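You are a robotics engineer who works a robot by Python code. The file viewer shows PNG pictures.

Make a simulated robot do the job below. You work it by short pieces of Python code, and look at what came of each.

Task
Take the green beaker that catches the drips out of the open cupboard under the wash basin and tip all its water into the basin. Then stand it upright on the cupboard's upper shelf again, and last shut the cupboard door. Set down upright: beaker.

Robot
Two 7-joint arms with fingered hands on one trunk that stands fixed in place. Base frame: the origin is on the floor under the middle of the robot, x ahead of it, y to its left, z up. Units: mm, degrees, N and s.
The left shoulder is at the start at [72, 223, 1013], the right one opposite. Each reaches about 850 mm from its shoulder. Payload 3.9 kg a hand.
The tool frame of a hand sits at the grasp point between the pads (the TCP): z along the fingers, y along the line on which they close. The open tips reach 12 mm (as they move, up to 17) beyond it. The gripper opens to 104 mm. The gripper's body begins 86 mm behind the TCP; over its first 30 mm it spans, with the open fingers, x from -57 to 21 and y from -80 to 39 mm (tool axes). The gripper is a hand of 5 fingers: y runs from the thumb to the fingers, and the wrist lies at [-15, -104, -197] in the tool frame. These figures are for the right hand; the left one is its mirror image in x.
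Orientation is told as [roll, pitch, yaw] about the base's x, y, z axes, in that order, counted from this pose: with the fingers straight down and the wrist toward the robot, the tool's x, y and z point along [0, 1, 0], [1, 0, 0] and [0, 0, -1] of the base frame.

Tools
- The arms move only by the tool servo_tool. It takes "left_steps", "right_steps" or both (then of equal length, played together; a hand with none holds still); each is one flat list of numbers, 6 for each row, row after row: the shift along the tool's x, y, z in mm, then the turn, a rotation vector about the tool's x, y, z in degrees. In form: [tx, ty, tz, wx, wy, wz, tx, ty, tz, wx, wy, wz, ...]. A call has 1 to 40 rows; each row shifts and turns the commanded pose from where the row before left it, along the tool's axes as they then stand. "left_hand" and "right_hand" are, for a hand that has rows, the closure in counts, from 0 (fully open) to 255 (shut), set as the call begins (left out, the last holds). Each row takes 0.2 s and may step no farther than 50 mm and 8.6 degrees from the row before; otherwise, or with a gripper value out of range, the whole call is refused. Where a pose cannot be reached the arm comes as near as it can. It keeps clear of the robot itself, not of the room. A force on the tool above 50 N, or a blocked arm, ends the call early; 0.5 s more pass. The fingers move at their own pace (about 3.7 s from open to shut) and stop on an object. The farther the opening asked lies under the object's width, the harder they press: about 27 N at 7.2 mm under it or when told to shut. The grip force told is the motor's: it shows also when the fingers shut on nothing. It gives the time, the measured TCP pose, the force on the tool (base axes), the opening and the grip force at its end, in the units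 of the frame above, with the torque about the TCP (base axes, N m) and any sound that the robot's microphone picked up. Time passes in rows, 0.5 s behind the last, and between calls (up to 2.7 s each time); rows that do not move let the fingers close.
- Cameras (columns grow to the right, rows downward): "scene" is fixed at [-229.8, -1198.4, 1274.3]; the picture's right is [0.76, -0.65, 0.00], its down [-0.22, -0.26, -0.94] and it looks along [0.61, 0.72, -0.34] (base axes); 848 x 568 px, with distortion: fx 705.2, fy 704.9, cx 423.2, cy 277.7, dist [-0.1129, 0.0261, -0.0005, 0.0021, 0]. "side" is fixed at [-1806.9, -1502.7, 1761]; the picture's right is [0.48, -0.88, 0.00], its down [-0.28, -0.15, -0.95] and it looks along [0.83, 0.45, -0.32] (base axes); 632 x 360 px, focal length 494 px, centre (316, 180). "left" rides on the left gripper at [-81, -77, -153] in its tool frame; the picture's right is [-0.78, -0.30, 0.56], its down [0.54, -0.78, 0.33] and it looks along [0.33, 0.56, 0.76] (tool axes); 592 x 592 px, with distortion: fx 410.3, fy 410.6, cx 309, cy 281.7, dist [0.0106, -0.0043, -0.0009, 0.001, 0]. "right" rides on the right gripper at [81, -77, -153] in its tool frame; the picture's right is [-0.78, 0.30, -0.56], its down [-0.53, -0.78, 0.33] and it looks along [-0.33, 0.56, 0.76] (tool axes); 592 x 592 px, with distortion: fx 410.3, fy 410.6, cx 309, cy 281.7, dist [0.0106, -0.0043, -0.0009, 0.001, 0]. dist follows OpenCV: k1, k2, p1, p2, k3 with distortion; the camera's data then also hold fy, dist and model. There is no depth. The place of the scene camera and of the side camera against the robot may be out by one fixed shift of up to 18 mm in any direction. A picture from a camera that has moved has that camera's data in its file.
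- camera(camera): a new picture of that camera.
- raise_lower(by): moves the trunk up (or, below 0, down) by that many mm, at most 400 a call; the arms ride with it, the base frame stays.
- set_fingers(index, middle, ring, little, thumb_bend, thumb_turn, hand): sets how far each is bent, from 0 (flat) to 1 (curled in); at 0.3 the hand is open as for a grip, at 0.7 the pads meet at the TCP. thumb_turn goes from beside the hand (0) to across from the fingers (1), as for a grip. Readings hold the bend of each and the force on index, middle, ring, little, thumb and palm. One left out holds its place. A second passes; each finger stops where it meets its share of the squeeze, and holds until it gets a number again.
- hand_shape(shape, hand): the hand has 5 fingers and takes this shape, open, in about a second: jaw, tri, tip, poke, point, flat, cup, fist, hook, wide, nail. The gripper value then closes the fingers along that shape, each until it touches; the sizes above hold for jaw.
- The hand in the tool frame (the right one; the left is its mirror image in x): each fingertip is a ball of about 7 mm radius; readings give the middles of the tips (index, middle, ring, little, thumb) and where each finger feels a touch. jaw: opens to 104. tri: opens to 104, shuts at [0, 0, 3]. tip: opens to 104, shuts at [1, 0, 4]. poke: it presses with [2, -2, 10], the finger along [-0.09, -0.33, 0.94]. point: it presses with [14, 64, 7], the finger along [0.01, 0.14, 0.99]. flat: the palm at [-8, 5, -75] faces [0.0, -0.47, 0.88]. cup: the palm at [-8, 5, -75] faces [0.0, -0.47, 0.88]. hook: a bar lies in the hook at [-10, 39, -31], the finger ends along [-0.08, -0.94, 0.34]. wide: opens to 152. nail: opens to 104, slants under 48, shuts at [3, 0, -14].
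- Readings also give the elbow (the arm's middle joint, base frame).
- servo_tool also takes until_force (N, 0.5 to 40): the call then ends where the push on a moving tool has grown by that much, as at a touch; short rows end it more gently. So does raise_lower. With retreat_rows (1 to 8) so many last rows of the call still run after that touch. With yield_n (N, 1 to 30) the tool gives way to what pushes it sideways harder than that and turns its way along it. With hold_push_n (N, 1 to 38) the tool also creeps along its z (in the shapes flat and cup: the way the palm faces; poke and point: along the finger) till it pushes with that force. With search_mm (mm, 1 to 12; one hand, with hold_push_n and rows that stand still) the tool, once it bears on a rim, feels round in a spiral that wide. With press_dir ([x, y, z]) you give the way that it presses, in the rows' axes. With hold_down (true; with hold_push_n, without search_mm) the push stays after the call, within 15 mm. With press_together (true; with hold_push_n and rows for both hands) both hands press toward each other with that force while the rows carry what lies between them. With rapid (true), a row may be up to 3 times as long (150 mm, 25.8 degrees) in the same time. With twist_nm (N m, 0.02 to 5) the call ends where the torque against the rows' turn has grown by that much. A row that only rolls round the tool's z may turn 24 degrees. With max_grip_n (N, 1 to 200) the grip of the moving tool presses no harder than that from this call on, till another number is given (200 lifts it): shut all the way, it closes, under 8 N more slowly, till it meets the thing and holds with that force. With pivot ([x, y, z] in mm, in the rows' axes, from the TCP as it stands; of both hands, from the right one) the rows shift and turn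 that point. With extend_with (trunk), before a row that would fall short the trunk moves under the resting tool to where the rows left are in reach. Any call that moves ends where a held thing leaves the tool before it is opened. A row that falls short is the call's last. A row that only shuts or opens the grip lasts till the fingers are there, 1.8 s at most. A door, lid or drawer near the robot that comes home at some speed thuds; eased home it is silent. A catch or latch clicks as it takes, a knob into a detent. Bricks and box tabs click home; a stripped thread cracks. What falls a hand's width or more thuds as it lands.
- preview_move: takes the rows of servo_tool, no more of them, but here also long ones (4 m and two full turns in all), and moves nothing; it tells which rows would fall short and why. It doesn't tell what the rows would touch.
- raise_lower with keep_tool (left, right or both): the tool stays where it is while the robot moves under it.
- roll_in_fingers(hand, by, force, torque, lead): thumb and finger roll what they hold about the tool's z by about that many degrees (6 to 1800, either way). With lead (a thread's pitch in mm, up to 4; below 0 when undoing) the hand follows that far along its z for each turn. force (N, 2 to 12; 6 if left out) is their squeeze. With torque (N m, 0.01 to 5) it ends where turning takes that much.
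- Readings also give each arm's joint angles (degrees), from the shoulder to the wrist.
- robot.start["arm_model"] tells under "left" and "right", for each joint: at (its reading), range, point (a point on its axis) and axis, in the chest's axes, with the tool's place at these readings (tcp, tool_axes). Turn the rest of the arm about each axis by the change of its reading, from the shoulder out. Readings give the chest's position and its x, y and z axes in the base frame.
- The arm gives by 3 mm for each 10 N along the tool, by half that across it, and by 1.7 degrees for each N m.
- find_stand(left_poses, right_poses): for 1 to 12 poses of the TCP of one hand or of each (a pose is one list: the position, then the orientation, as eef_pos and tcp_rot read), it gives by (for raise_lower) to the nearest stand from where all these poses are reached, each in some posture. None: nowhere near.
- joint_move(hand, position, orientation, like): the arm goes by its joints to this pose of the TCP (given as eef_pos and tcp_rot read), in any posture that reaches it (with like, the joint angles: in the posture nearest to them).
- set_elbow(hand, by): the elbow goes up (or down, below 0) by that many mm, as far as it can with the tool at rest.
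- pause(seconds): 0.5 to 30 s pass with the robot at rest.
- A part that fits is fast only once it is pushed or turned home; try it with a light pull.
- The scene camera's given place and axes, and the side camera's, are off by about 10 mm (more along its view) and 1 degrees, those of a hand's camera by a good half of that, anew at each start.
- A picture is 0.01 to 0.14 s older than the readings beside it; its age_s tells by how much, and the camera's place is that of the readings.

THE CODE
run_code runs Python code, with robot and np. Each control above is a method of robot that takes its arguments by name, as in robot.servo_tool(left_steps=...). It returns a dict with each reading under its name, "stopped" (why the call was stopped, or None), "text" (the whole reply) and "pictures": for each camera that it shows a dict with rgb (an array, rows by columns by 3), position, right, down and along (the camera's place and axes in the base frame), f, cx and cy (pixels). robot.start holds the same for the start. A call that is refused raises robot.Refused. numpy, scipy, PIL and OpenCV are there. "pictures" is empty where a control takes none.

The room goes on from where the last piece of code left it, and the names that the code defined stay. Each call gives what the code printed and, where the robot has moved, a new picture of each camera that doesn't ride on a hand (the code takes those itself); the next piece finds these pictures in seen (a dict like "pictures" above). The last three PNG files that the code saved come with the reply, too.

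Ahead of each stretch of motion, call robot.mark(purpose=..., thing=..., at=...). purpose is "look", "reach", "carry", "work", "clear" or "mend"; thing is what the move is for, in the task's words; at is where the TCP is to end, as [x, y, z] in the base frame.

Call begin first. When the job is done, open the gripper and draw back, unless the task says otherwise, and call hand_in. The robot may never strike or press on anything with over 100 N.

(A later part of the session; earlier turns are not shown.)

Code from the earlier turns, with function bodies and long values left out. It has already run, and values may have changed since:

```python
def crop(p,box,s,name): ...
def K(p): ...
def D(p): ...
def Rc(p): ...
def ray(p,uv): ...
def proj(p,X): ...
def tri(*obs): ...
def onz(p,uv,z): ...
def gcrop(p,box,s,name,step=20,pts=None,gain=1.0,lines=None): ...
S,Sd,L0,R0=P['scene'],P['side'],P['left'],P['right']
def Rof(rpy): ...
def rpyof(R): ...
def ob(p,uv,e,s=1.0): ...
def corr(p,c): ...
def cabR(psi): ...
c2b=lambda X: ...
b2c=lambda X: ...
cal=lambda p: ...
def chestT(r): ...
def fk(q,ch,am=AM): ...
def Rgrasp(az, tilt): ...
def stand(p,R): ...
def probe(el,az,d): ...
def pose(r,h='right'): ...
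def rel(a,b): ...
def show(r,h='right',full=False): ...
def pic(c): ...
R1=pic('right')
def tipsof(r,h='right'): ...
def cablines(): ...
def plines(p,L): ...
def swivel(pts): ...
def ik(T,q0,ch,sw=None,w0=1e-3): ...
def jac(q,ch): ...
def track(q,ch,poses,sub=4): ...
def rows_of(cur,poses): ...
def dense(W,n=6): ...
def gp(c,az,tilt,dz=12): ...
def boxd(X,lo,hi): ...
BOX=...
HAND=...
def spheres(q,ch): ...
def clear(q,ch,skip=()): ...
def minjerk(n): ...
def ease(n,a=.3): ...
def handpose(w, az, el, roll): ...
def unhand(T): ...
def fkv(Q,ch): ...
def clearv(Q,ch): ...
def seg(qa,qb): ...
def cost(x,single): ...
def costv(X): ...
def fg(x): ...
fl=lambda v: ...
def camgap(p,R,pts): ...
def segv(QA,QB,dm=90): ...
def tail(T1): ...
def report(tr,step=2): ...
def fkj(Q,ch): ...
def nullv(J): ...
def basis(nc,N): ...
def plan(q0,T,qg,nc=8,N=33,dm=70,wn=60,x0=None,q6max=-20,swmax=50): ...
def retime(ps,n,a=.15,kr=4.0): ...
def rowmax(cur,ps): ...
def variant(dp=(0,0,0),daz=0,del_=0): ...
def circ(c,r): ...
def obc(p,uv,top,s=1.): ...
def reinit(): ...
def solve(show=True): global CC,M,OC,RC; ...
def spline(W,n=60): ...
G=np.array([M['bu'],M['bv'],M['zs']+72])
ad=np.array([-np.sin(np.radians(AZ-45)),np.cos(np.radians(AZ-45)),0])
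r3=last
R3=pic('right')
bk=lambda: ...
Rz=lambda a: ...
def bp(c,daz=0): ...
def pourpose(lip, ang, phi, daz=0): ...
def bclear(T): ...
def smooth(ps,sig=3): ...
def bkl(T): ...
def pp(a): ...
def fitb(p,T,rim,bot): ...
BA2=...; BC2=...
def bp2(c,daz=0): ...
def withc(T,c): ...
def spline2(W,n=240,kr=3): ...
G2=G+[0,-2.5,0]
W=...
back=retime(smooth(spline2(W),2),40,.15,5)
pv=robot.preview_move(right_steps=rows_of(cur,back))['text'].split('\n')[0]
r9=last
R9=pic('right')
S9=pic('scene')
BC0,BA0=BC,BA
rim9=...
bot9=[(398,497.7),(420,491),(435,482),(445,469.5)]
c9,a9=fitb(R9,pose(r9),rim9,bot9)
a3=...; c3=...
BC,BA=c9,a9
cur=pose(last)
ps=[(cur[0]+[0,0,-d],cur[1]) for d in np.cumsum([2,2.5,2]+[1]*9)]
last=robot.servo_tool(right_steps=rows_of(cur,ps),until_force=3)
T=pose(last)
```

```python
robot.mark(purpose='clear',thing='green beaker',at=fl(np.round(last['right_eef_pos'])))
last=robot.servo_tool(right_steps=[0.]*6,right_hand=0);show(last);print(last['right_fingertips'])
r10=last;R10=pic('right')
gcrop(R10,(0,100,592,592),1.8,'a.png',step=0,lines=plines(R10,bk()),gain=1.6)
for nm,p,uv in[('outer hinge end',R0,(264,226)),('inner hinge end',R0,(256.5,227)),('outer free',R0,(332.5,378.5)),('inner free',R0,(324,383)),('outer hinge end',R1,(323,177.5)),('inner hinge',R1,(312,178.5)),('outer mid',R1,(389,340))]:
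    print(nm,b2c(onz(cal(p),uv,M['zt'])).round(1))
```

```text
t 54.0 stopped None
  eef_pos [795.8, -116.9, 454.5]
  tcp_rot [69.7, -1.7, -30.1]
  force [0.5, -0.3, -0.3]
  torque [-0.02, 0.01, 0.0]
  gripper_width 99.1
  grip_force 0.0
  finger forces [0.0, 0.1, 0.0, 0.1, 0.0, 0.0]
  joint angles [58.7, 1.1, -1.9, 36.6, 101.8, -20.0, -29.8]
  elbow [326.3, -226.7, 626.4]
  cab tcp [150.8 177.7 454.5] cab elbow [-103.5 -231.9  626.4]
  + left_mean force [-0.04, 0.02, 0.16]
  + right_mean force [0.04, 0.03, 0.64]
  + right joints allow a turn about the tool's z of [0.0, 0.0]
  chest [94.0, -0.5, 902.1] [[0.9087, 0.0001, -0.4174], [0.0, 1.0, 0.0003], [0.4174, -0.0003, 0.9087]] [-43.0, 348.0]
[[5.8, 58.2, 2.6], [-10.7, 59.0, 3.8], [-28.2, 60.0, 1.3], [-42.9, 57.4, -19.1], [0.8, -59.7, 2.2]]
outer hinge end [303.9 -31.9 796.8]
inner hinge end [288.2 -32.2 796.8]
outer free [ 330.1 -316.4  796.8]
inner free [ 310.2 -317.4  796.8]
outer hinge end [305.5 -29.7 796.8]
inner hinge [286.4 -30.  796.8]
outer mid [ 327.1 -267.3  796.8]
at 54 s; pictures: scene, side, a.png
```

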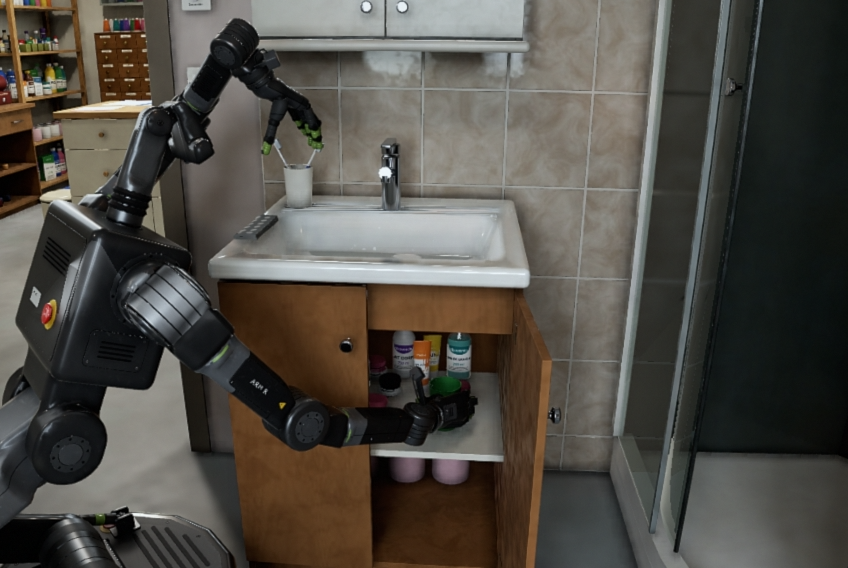

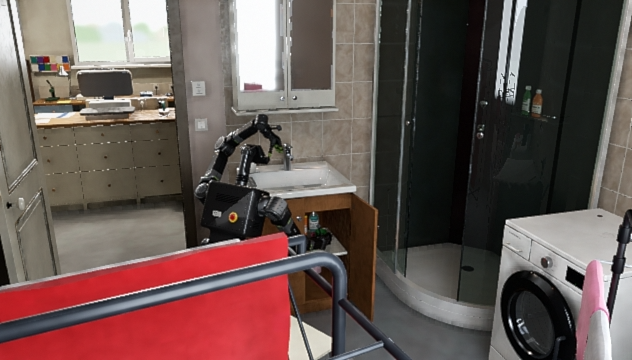

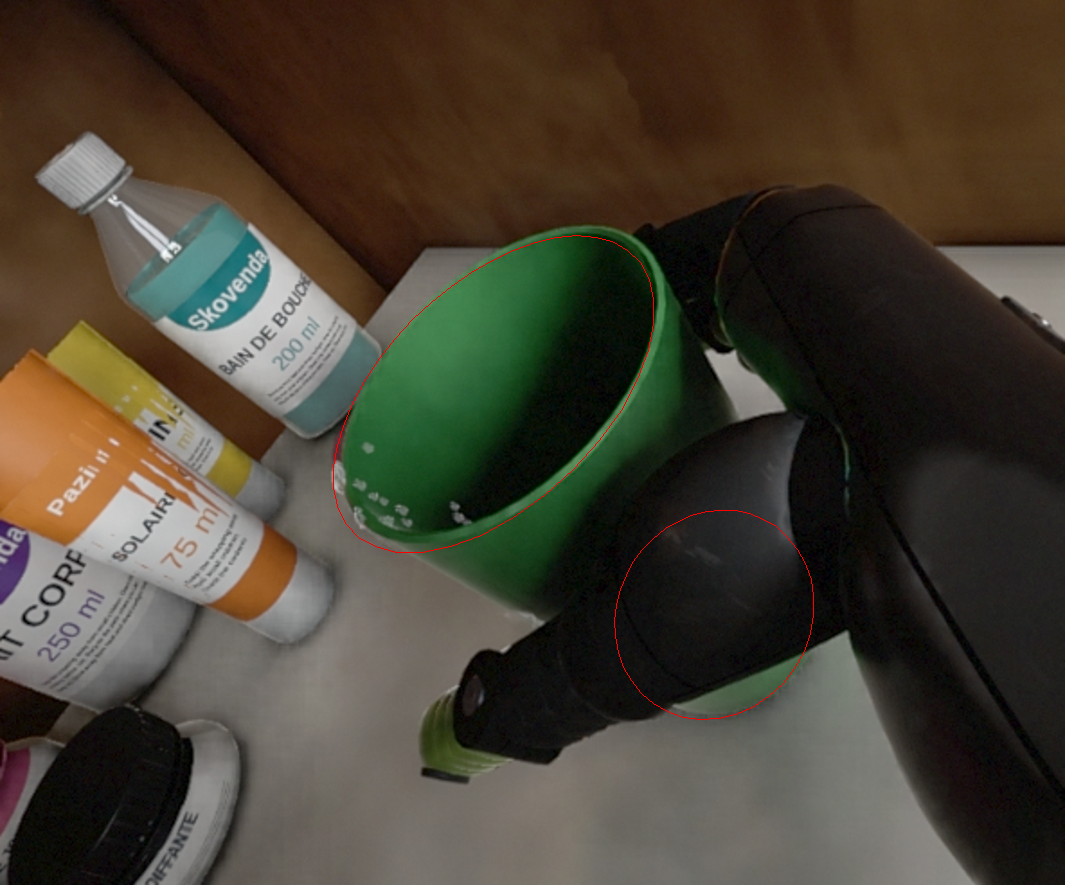

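```python
q=np.array(last['right_joint angles']);ch=chestT(last);cur=pose(last)
H=np.array([303.,-18.3]);FT=np.array([-11,59,4.])
def fp(c,az,tilt):
    R=Rgrasp(az,tilt);return c2b(c)-R@FT,R
def doorpt(th,rho,off,z):
    t=np.radians(th);return np.r_[H+rho*np.array([-np.cos(t),-np.sin(t)])+off*np.array([np.sin(t),-np.cos(t)]),z]
HAND2=HAND+[((-11,59,4),8),((8,62,-20),9),((-11,62,-20),9),((-28,62,-22),9)]
def doorclear(T,th):
    t=np.radians(th);C=b2c([T[0]+T[1]@np.array(c) for c,_ in HAND2]);r=np.array([r for _,r in HAND2])
    L=np.c_[(C[:,:2]-H)@[-np.cos(t),-np.sin(t)],(C[:,:2]-H)@[np.sin(t),-np.cos(t)],C[:,2]]
    d=boxd(L,(0,-19,99),(300,0,797))-r;k=boxd(L,(247,0,666),(277,28,696))-r
    return d,k.min().round()
ZD=600
for az0,tl_ in((62,20),(62,14),(56,20)):
    R0_=cur[1];F0=b2c(cur[0]+cur[1]@FT)
    W=[cur,(cur[0]+RC@(-75*ad+[0,0,8]),R0_),fp([232,10,492],60,20),fp([248,-180,555],az0,tl_),fp([272,-325,592],az0,tl_),fp([322,-362,ZD],az0,tl_),fp([356,-330,ZD],az0,tl_),fp(doorpt(95.1,268,22,ZD),az0,tl_)]
    out=retime(smooth(spline2(W),3),27,.25)
    ths=np.linspace(95,0,20);sweep=[fp(doorpt(t,268,9,ZD),60+(az0-60)*t/95,tl_) for t in ths]
    BOX.pop('door',None)
    tr=track(q,ch,out+sweep);print(az0,tl_,rowmax(cur,out));report(tr,4)
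    print([int(doorclear(T,95.1)[0].min()) for T in out],min(doorclear(T,95.1)[1] for T in out))
    for i in(0,6,12,19): print(ths[i].round(),doorclear(sweep[i],ths[i])[0].round().astype(int).tolist(),doorclear(sweep[i],ths[i])[1])
    print(robot.preview_move(right_steps=rows_of(cur,out+sweep[1::2]))['text'].split('\n')[0])
```

```text
62 20 (np.float64(33.7), np.float64(0.66))
3 [ 53.   7.  -6.  45.  99. -21. -20.] 0.2 sw 11 elb [ -97. -271.  611.] tcp [163. 137. 458.] (27, 'shelf', 2) self [137.]
7 [ 38.  25. -11.  73.  90. -21.  10.] 0.0 sw 36 elb [ -88. -404.  602.] tcp [174.  18. 494.] (39, 'side', 4) self [162.]
11 [ 21.  38.   3.  87. 102. -29.  10.] 0.0 sw 51 elb [-100. -508.  628.] tcp [ 182. -108.  539.] (92, 'side', 0) self [185.]
15 [  6.  43.  24.  89. 115. -43.   1.] 0.2 sw 58 elb [-127. -572.  659.] tcp [ 193. -237.  578.] (209, 'side', 0) self [196.]
19 [  2.  48.  38.  73. 125. -61.  -7.] 0.0 sw 60 elb [-113. -593.  689.] tcp [ 232. -357.  607.] (276, 'rimF', 21) self [215.]
23 [ 24.  54.  23.  57. 124. -62.  -9.] 0.0 sw 55 elb [ -45. -548.  701.] tcp [ 300. -321.  612.] (276, 'rimF', 21) self [239.]
27 [ 17.  52.  25.  66. 123. -57.  -5.] 0.0 sw 57 elb [ -64. -559.  692.] tcp [ 279. -302.  612.] (271, 'side', 0) self [230.]
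31 [ -5.  44.  36.  92. 120. -48.   1.] 0.1 sw 62 elb [-147. -604.  681.] tcp [ 186. -296.  612.] (269, 'side', 0) self [201.]
35 [-16.  37.  36. 112. 113. -37.   8.] 0.0 sw 66 elb [-209. -623.  683.] tcp [ 100. -259.  612.] (232, 'knob', 3) self [179.]
39 [-21.  40.  23. 126.  94. -18.  25.] 0.0 sw 73 elb [-211. -637.  702.] tcp [  32. -195.  612.] (160, 'knob', 3) self [188.]
43 [ -6.  24.  10. 132.  51. -31.  52.] 0.0 sw 42 elb [-245. -560.  620.] tcp [ -10. -112.  612.] (76, 'ldoor', 0) self [123.]
46 [  6.  12.   2. 130.  36. -39.  55.] 0.0 sw 18 elb [-257. -478.  578.] tcp [-22. -43. 612.] (24, 'ldoor', 0) self [80.]
[111, 106, 95, 77, 55, 38, 33, 31, 32, 32, 33, 33, 32, 31, 31, 32, 35, 35, 30, 18, 25, 15, 16, 17, 13, 11, 10] 24.0
95.0 [-2, 2, 4, 79, 0, 24, 22, 44, 64, 65, 46, 91, 129, 153, 106, 1, 6, 8, 9] 24.0
65.0 [-4, 6, 19, 67, 17, 39, 33, 54, 64, 73, 56, 101, 138, 163, 115, 1, 13, 17, 22] 20.0
35.0 [-6, 8, 29, 71, 29, 55, 49, 70, 73, 81, 68, 111, 148, 173, 124, 1, 16, 22, 30] 17.0
0.0 [-6, 8, 31, 82, 32, 62, 63, 86, 88, 99, 87, 130, 167, 191, 141, 1, 15, 21, 28] 18.0
every row is in reach
62 14 (np.float64(33.8), np.float64(1.45))
3 [ 53.   7.  -6.  45.  99. -21. -20.] 0.2 sw 11 elb [ -97. -271.  611.] tcp [163. 137. 458.] (27, 'shelf', 2) self [137.]
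7 [ 38.  26. -11.  73.  90. -21.  11.] 0.0 sw 36 elb [ -88. -405.  602.] tcp [174.  18. 495.] (39, 'side', 4) self [162.]
11 [ 22.  35.   6.  85. 106. -32.   4.] 0.2 sw 47 elb [-110. -497.  618.] tcp [ 182. -109.  539.] (92, 'side', 0) self [175.]
15 [  8.  39.  25.  85. 120. -47.  -3.] 0.1 sw 54 elb [-133. -556.  643.] tcp [ 194. -237.  577.] (210, 'side', 0) self [185.]
19 [  5.  47.  38.  69. 128. -64.  -8.] 0.0 sw 57 elb [-112. -583.  678.] tcp [ 232. -358.  607.] (276, 'rimF', 21) self [210.]
23 [ 27.  52.  23.  52. 126. -66. -11.] 0.0 sw 51 elb [ -42. -535.  692.] tcp [ 301. -322.  612.] (276, 'rimF', 21) self [235.]
27 [ 20.  50.  25.  62. 126. -61.  -7.] 0.0 sw 53 elb [ -63. -547.  681.] tcp [ 279. -303.  612.] (273, 'side', 0) self [225.]
31 [ -1.  41.  36.  88. 124. -52.  -1.] 0.2 sw 59 elb [-151. -591.  665.] tcp [ 186. -298.  612.] (271, 'side', 0) self [191.]
35 [-13.  33.  36. 109. 119. -41.   3.] 0.0 sw 62 elb [-219. -607.  663.] tcp [ 100. -261.  612.] (233, 'knob', 3) self [164.]
39 [-17.  31.  24. 123. 106. -26.  12.] 0.1 sw 64 elb [-241. -614.  669.] tcp [  32. -197.  612.] (161, 'knob', 3) self [157.]
43 [ -8.  26.   9. 129.  63. -22.  45.] 0.1 sw 46 elb [-243. -570.  628.] tcp [ -10. -113.  612.] (78, 'ldoor', 0) self [130.]
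46 [  4.  12.   3. 127.  45. -32.  50.] 0.1 sw 19 elb [-265. -484.  580.] tcp [-22. -44. 612.] (25, 'ldoor', 0) self [79.]
[111, 106, 95, 77, 55, 37, 33, 31, 32, 33, 33, 33, 33, 32, 31, 33, 35, 35, 30, 19, 27, 16, 17, 17, 13, 11, 11] 30.0
95.0 [-2, 2, 3, 79, 3, 23, 26, 44, 64, 67, 49, 94, 133, 158, 116, 1, 7, 8, 9] 30.0
65.0 [-3, 5, 17, 67, 19, 37, 37, 54, 65, 76, 58, 104, 142, 167, 126, 1, 15, 18, 22] 25.0
35.0 [-4, 7, 27, 71, 33, 54, 53, 70, 75, 84, 70, 114, 152, 177, 134, 1, 19, 23, 29] 22.0
0.0 [-4, 6, 29, 82, 36, 61, 67, 85, 90, 102, 90, 133, 171, 196, 152, 1, 17, 22, 28] 23.0
every row is in reach
56 20 (np.float64(33.5), np.float64(0.99))
3 [ 54.   7.  -6.  45.  99. -21. -20.] 0.2 sw 11 elb [ -97. -270.  612.] tcp [163. 137. 458.] (27, 'shelf', 2) self [137.]
7 [ 38.  25. -11.  73.  91. -21.  10.] 0.0 sw 36 elb [ -88. -403.  602.] tcp [174.  19. 494.] (39, 'side', 4) self [162.]
11 [ 20.  38.   1.  90.  96. -23.  16.] 0.1 sw 52 elb [-103. -514.  630.] tcp [ 182. -106.  539.] (92, 'side', 0) self [185.]
15 [  2.  41.  24.  95. 111. -34.   7.] 0.3 sw 60 elb [-142. -579.  658.] tcp [ 192. -233.  578.] (211, 'side', 0) self [190.]
19 [ -2.  45.  40.  81. 122. -53.  -2.] 0.0 sw 59 elb [-135. -598.  681.] tcp [ 231. -351.  607.] (276, 'rimF', 21) self [205.]
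23 [ 17.  52.  27.  66. 121. -53.  -3.] 0.0 sw 56 elb [ -67. -561.  690.] tcp [ 299. -315.  612.] (276, 'rimF', 21) self [229.]
27 [ 12.  50.  27.  74. 120. -48.   1.] 0.0 sw 58 elb [ -84. -569.  685.] tcp [ 277. -296.  612.] (271, 'side', 0) self [222.]
31 [ -7.  42.  37.  97. 117. -42.   6.] 0.1 sw 63 elb [-161. -608.  679.] tcp [ 185. -292.  612.] (269, 'side', 0) self [195.]
35 [-18.  36.  35. 115. 110. -32.  12.] 0.0 sw 68 elb [-217. -626.  686.] tcp [  99. -256.  612.] (225, 'knob', 3) self [177.]
39 [-23.  41.  22. 128.  85. -14.  34.] 0.0 sw 75 elb [-208. -641.  708.] tcp [  31. -193.  612.] (156, 'knob', 3) self [187.]
43 [ -6.  22.  11. 133.  50. -31.  53.] 0.2 sw 40 elb [-253. -554.  616.] tcp [ -11. -111.  612.] (76, 'ldoor', 0) self [117.]
46 [  6.  12.   2. 130.  36. -39.  55.] 0.0 sw 18 elb [-258. -477.  578.] tcp [-22. -43. 612.] (24, 'ldoor', 0) self [80.]
[111, 106, 95, 78, 56, 38, 33, 31, 32, 33, 34, 35, 35, 35, 35, 36, 39, 38, 32, 18, 26, 14, 17, 17, 13, 9, 8] 25.0
95.0 [-2, 1, 0, 81, -3, 22, 21, 43, 66, 65, 45, 90, 128, 152, 106, 1, 5, 5, 6] 25.0
65.0 [-4, 6, 17, 68, 15, 36, 30, 52, 63, 71, 55, 100, 138, 162, 113, 1, 12, 16, 21] 21.0
35.0 [-6, 8, 29, 70, 28, 54, 48, 69, 73, 80, 66, 110, 147, 172, 123, 1, 16, 22, 29] 17.0
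0.0 [-6, 8, 31, 82, 32, 62, 63, 86, 88, 99, 87, 130, 167, 191, 141, 1, 15, 21, 28] 18.0
every row is in reach
at 54 s; pictures: scene, side
```

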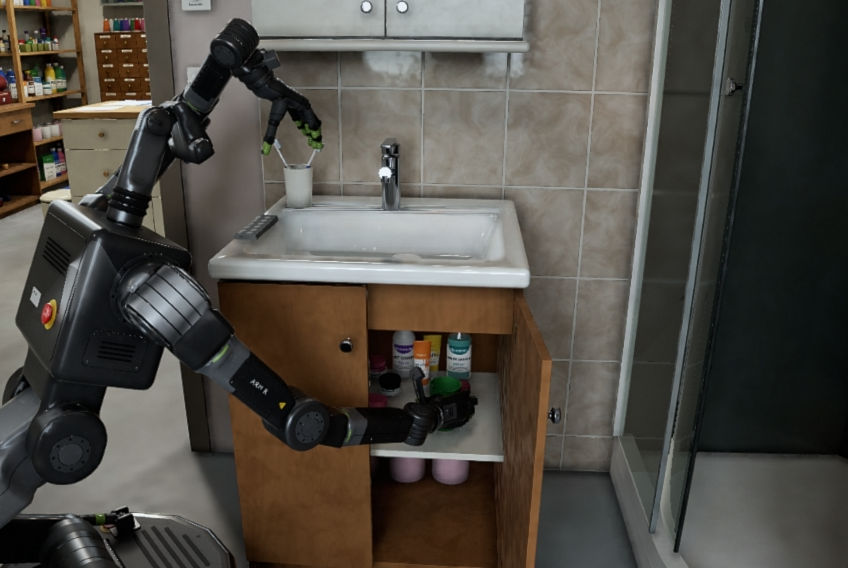

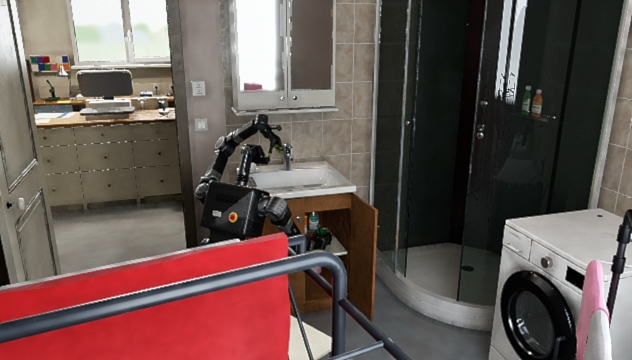

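```python
az0,tl_=68,13
W=[cur,(cur[0]+RC@(-75*ad+[0,0,8]),cur[1]),fp([230,15,490],60,20)]
out1=retime(smooth(spline2(W),3),10,.35)
W=[out1[-1],fp([246,-180,552],63,16),fp([268,-330,592],az0,tl_),fp([322,-370,ZD],az0,tl_),fp([362,-336,ZD],az0,tl_),fp(doorpt(95.1,268,24,ZD),az0,tl_)]
out2=retime(smooth(spline2(W),3),22,.36)
ths=np.linspace(95,0,16);sweep=[fp(doorpt(t,268,9,ZD),66+(az0-66)*t/95,tl_) for t in ths]
tr=track(q,ch,out1+out2+sweep);report(tr,4);print(rowmax(cur,out1+out2),[int(doorclear(T,95.1)[0].min()) for T in out1+out2])
pv=robot.preview_move(right_steps=rows_of(cur,out1+out2+sweep[1::2]))['text'].split('\n')[0];print(pv);assert pv.startswith('every')
robot.mark(purpose='clear',thing='green beaker',at=fl(out1[-1][0].round()))
last=robot.servo_tool(right_steps=rows_of(cur,out1));show(last);print(out1[-1][0])
R11=pic('right')
assert last['stopped'] is None
robot.mark(purpose='reach',thing='cupboard door',at=fl(out2[-1][0].round()))
last=robot.servo_tool(right_steps=rows_of(pose(last),out2));show(last);print(out2[-1][0],b2c(tipsof(last)).round())
R12=pic('right');S12=pic('scene')
def doorl(th): return [c2b(np.linspace(doorpt(th,300,o,100),doorpt(th,300,o,797),30)) for o in (0,-19)]
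gcrop(R11,(0,0,592,592),1.6,'a.png',step=0,lines=plines(R11,bk()),gain=1.5)
gcrop(R12,(0,0,592,592),1.6,'b.png',step=0,lines=plines(R12,doorl(95.1)),gain=1.5)
gcrop(S12,(350,300,620,520),4,'c.png',step=0,gain=1.5)
```

```text
3 [ 50.  10.  -7.  51.  97. -21. -14.] 0.0 sw 16 elb [ -95. -295.  605.] tcp [169. 113. 461.] (30, 'shelf', 2) self [140.]
7 [ 37.  26. -10.  73.  91. -21.  10.] 0.2 sw 36 elb [ -89. -407.  601.] tcp [174.  14. 494.] (40, 'side', 4) self [162.]
11 [ 34.  29.  -9.  77.  91. -21.  13.] 0.1 sw 40 elb [ -90. -430.  605.] tcp [173.  -7. 504.] (46, 'side', 1) self [167.]
15 [ 23.  35.   2.  85. 102. -28.   7.] 0.0 sw 47 elb [-104. -490.  617.] tcp [179. -89. 531.] (78, 'side', 0) self [176.]
19 [ 10.  40.  23.  84. 119. -47.  -3.] 0.2 sw 54 elb [-126. -553.  644.] tcp [ 192. -227.  572.] (199, 'side', 0) self [187.]
23 [  8.  49.  35.  63. 130. -72. -12.] 0.1 sw 57 elb [ -97. -578.  683.] tcp [ 222. -361.  605.] (276, 'rimF', 21) self [217.]
27 [ 46.  55.  14.  26. 123. -83. -20.] 0.0 sw 45 elb [   7. -500.  725.] tcp [ 311. -343.  612.] (276, 'rimF', 21) self [258.]
31 [ 36.  52.  18.  43. 125. -74. -14.] 0.0 sw 48 elb [ -20. -514.  699.] tcp [ 297. -307.  612.] (274, 'side', 0) self [242.]
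35 [  4.  44.  34.  80. 127. -61.  -5.] 0.0 sw 57 elb [-125. -581.  668.] tcp [ 193. -305.  612.] (271, 'side', 0) self [201.]
39 [-11.  33.  35. 107. 121. -48.   1.] 0.3 sw 61 elb [-213. -601.  658.] tcp [  86. -255.  612.] (230, 'knob', 3) self [164.]
43 [-13.  32.  19. 123. 104. -28.  13.] 0.0 sw 60 elb [-226. -601.  657.] tcp [  10. -164.  612.] (125, 'knob', 0) self [157.]
47 [  5.  23.   1. 124.  58. -27.  46.] 0.0 sw 33 elb [-216. -518.  596.] tcp [-20. -50. 612.] (25, 'ldoor', 0) self [120.]
(np.float64(36.7), np.float64(1.6)) [110, 99, 80, 57, 40, 33, 28, 31, 33, 34, 34, 34, 34, 34, 35, 35, 34, 33, 32, 32, 34, 37, 36, 29, 29, 31, 23, 24, 20, 15, 13, 13]
every row is in reach
t 57.2 stopped None
  eef_pos [686.1, -257.8, 499.9]
  tcp_rot [70.0, -0.3, -29.6]
  force [-0.7, 0.7, 0.3]
  torque [0.02, 0.02, 0.02]
  gripper_width 99.1
  grip_force 0.1
  finger forces [0.1, 0.0, 0.0, 0.0, 0.0, 0.1]
  joint angles [35.0, 27.7, -9.6, 76.9, 89.6, -21.4, 12.8]
  elbow [199.9, -374.1, 601.1]
  cab tcp [172.8   0.5 499.9] cab elbow [ -88.7 -425.5  601.1]
  + right joints allow a turn about the tool's z of [0.0, 0.0]
  chest [92.3, -1.4, 901.4] [[0.9088, 0.0005, -0.4173], [0.0, 1.0, 0.0011], [0.4173, -0.001, 0.9088]] [-43.0, 348.0]
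[ 685.66127024 -258.48482427  501.7046994 ]
t 62.0 stopped None
  eef_pos [554.4, -560.8, 611.8]
  tcp_rot [77.0, 0.2, -22.4]
  force [-0.7, -0.3, 0.6]
  torque [-0.03, 0.0, 0.02]
  gripper_width 99.1
  grip_force 0.1
  finger forces [0.0, 0.0, 0.0, 0.0, 0.0, 0.0]
  joint angles [33.9, 52.0, 19.1, 46.4, 124.5, -72.9, -12.2]
  elbow [179.2, -483.9, 695.0]
  cab tcp [ 294.  -306.8  611.8] cab elbow [ -25.7 -517.8  695. ]
  + right joints allow a turn about the tool's z of [100.0, -20.0]
  chest [92.5, -3.0, 903.1] [[0.9096, 0.001, -0.4155], [0.0, 1.0, 0.0023], [0.4155, -0.0021, 0.9096]] [-43.0, 348.0]
[ 556.06111562 -563.35211415  611.61787493] [[ 346. -281.  617.]
 [ 348. -283.  600.]
 [ 351. -289.  584.]
 [ 358. -311.  574.]
 [ 238. -328.  612.]]
at 62 s; pictures: scene, side, a.png, b.png, c.png
```

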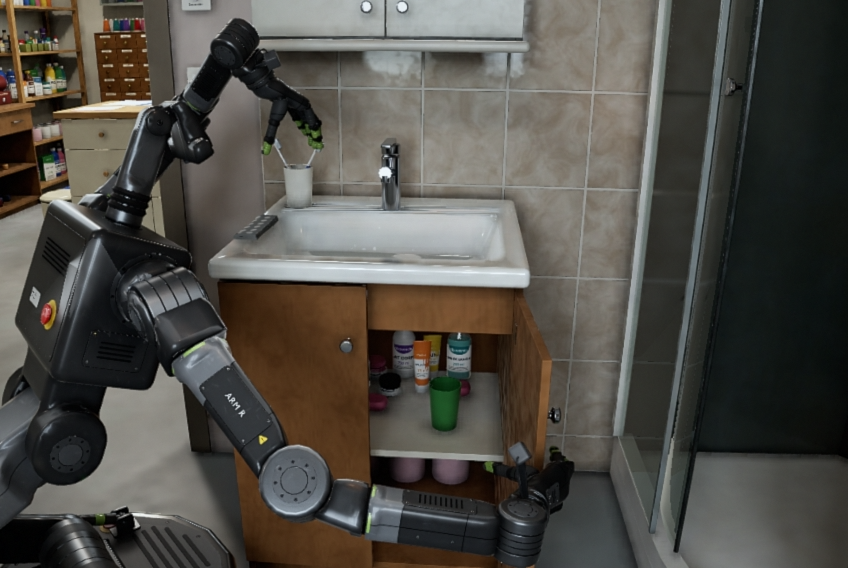

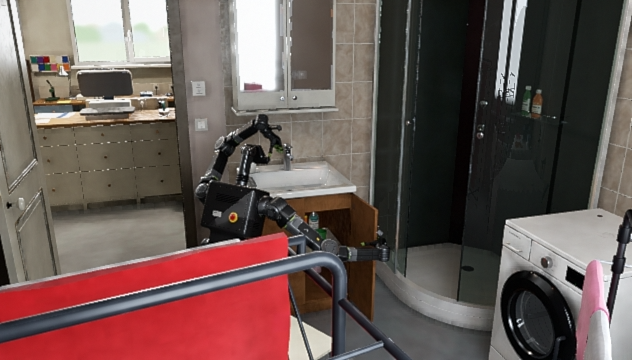

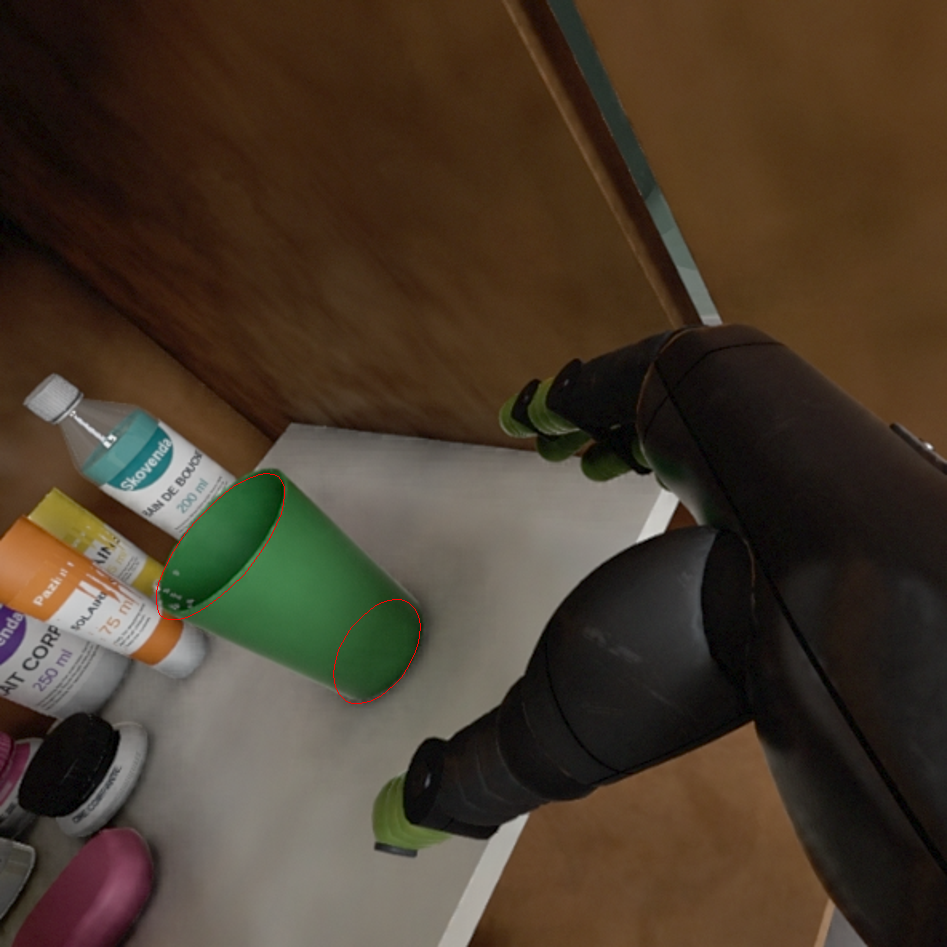

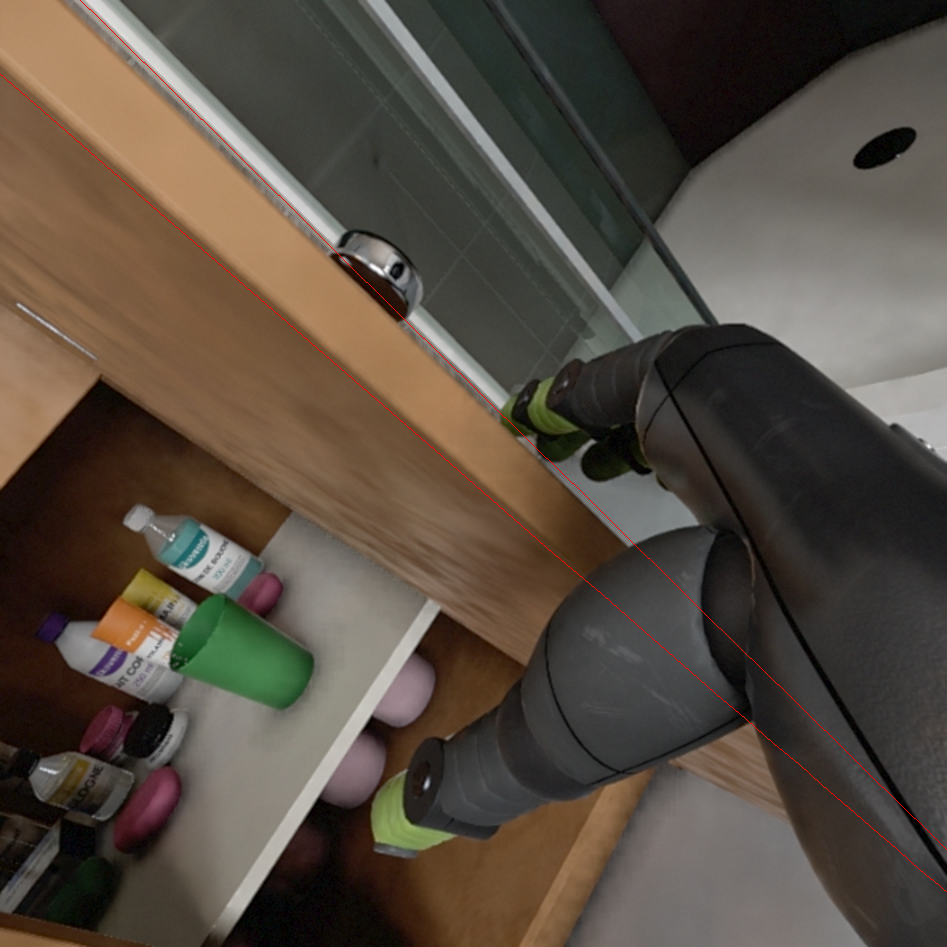

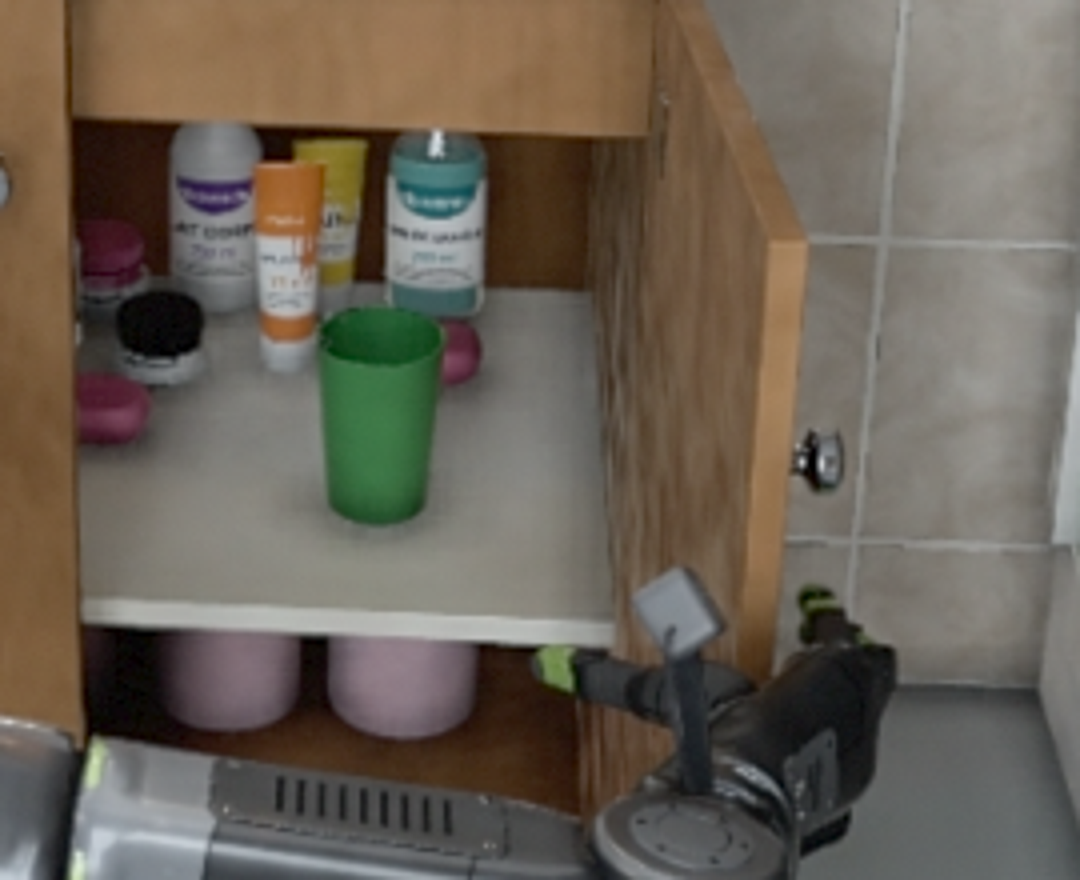

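```python
q=np.array(last['right_joint angles']);ch=chestT(last);cur=pose(last)
F0=b2c(cur[0]+cur[1]@FT);d=F0[:2]-H;th0=np.degrees(np.arctan2(-d[1],-d[0]))-np.degrees(9.5/266);print(th0,np.linalg.norm(d))
e=ease(30,.4);ths=th0+(4-th0)*e
sweep=[fp(doorpt(t,268-3*min(1,s*8),9.5,ZD),66+(67.6-66)*t/th0,tl_) for t,s in zip(ths,e)]
tr=track(q,ch,sweep);report(tr,6);print(rowmax(cur,sweep))
pv=robot.preview_move(right_steps=rows_of(cur,sweep))['text'].split('\n')[0];print(pv);assert pv.startswith('every')
robot.mark(purpose='work',thing='cupboard door',at=fl(fp(doorpt(0,265,9.5,ZD),66,tl_)[0].round()))
last=robot.servo_tool(right_steps=rows_of(cur,sweep));show(last);print(sweep[-1][0],b2c(tipsof(last)).round())
R13=pic('right');S13=pic('scene')
gcrop(R13,(0,0,592,592),1.6,'b.png',step=0,gain=1.5)
gcrop(S13,(250,260,600,568),3,'c.png',step=0,gain=1.5)
```

```text
97.58155393761601 268.34710313151817
5 [ 21.  50.  26.  60. 126. -68.  -9.] 0.0 sw 52 elb [ -62. -548.  681.] tcp [ 259. -308.  612.] (272, 'side', 0) self [226.]
11 [ -3.  38.  36.  93. 124. -56.  -2.] 0.1 sw 58 elb [-167. -593.  659.] tcp [ 147. -287.  612.] (263, 'apron', 0) self [184.]
17 [-12.  30.  28. 117. 111. -38.   7.] 0.0 sw 60 elb [-232. -601.  654.] tcp [  41. -206.  612.] (174, 'knob', 0) self [155.]
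23 [ -4.  32.   6. 125.  76. -21.  36.] 0.2 sw 51 elb [-203. -576.  635.] tcp [  -9. -103.  612.] (64, 'ldoor', 0) self [155.]
29 [  2.  25.   3. 124.  63. -26.  43.] 0.0 sw 38 elb [-213. -537.  606.] tcp [-15. -69. 612.] (36, 'ldoor', 0) self [131.]
(np.float64(22.4), np.float64(0.2))
every row is in reach
t 68.3 stopped None
  eef_pos [504.3, -175.1, 612.8]
  tcp_rot [77.2, 0.0, -24.0]
  force [-0.5, -1.0, -1.0]
  torque [0.02, 0.03, 0.02]
  gripper_width 99.1
  grip_force 0.1
  finger forces [0.0, 0.0, 0.0, 0.0, 0.1, 0.0]
  joint angles [1.8, 26.3, 2.8, 124.8, 63.8, -25.5, 44.0]
  elbow [32.4, -367.2, 606.3]
  cab tcp [-14.2 -69.6 612.8] cab elbow [-212.  -539.1  606.3]
  + right joints allow a turn about the tool's z of [130.0, 0.0]
  + heard click
  chest [92.1, -0.1, 902.4] [[0.9098, 0.0004, -0.4151], [0.0, 1.0, 0.0009], [0.4151, -0.0008, 0.9098]] [-43.0, 348.0]
[ 504.10273991 -173.81265123  611.61787493] [[ 39. -45. 618.]
 [ 40. -47. 602.]
 [ 44. -53. 585.]
 [ 49. -75. 575.]
 [-71. -89. 613.]]
at 68 s; pictures: scene, side, b.png, c.png
```

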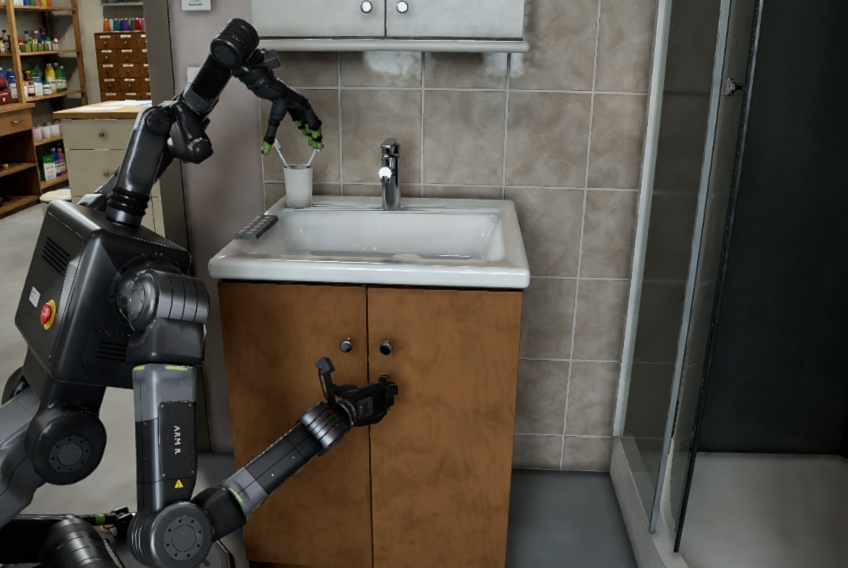

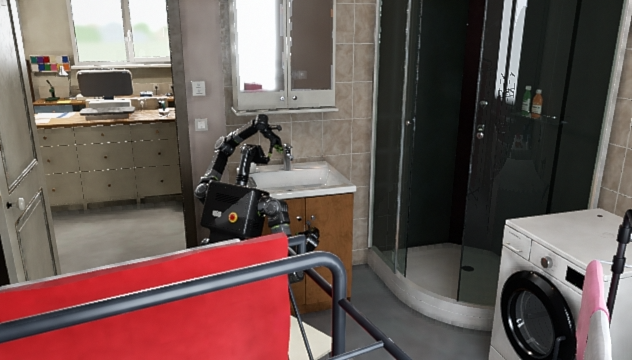

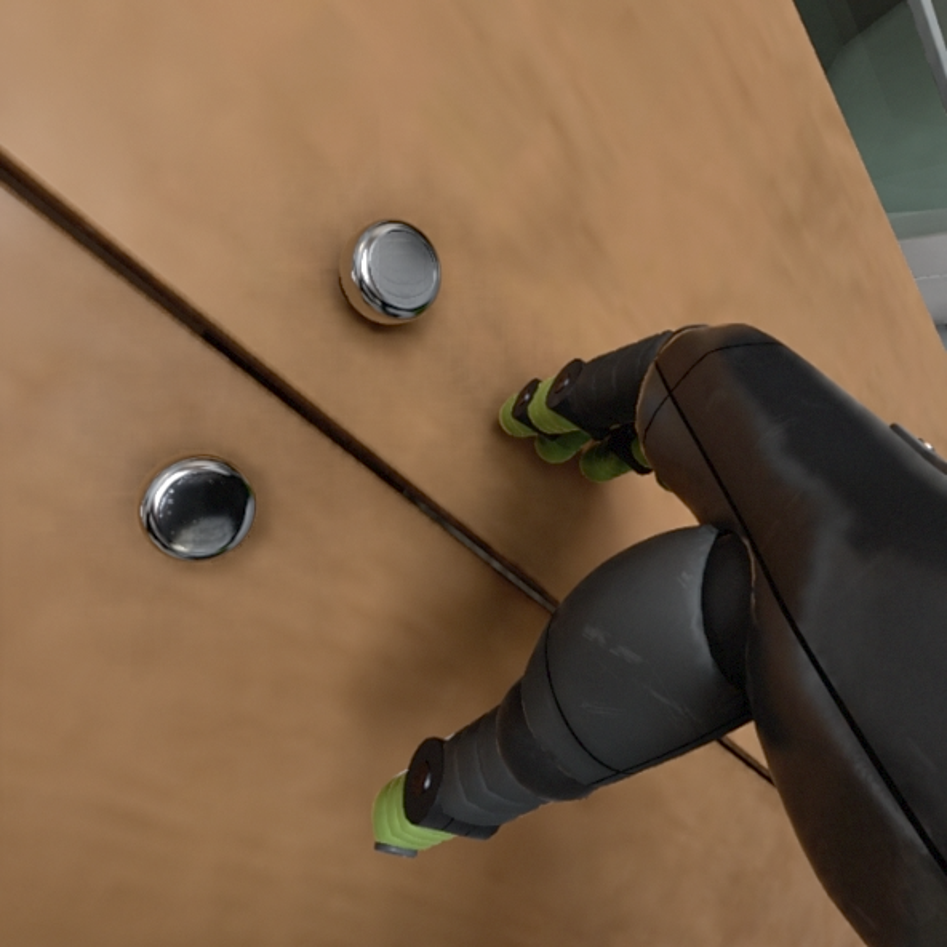

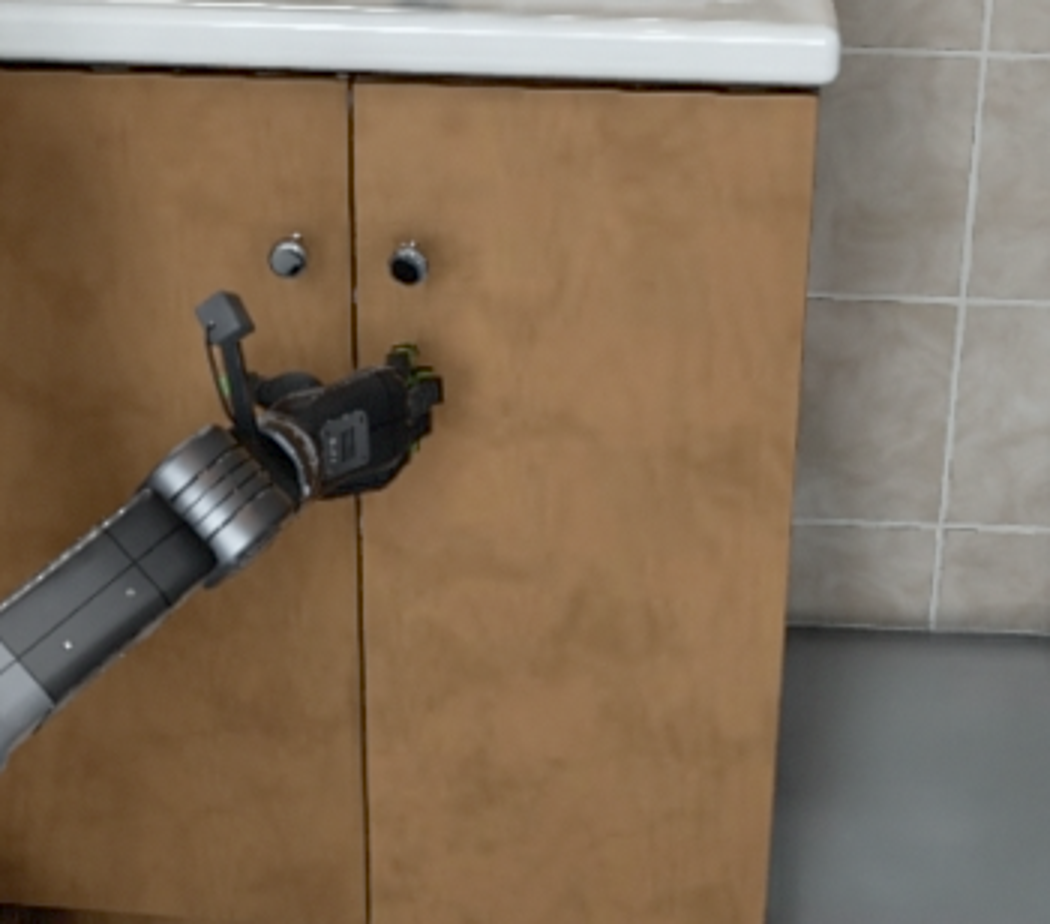

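```python
gcrop(R13,(70,125,290,360),5,'a.png',step=10,gain=1.4)
gcrop(S13,(325,275,410,365),11,'b.png',step=10,gain=1.5)
gcrop(S13,(330,530,420,568),11,'c.png',step=10,gain=1.8)
for uvr,uvs in(((125.6,318.7),(346,346)),((251,167.5),(385.5,348.5))):
    print(b2c(onz(cal(R13),uvr,681)).round(1),b2c(tri((cal(R13),uvr),(cal(S13),uvs))[0]).round(1))
g=np.mean([np.array(pic('scene')['rgb'],float)[...,0] for _ in range(3)],0)
E=[]
for u in list(range(230,360,6))+list(range(376,515,6)):
    col=g[275:300,u-2:u+3].mean(1);i=col.argmin();top=col[i+3:i+6].mean();h=(col[i]+top)/2
    j=i+np.argmax(col[i:]>h);v=275+j-1+(h-col[j-1])/(col[j]-col[j-1]);E.append(b2c(onz(cal(S13),(u,v),M['zt'])))
E=np.array(E)
for m in(E[:,0]<0,E[:,0]>0):
    k=np.polyfit(E[m,0],E[m,1],1);print('top edge: angle',np.degrees(k[0]).round(2),'v at the middle',k[1].round(1))
```

```text
[-40.4 -51.8 681. ] [-40.7 -33.9 676.2]
[ 37.9 -59.4 681. ] [ 41.3 -50.3 680. ]
top edge: angle 0.32 v at the middle -13.5
top edge: angle 0.31 v at the middle -17.5
at 68 s; pictures: a.png, b.png, c.png
```

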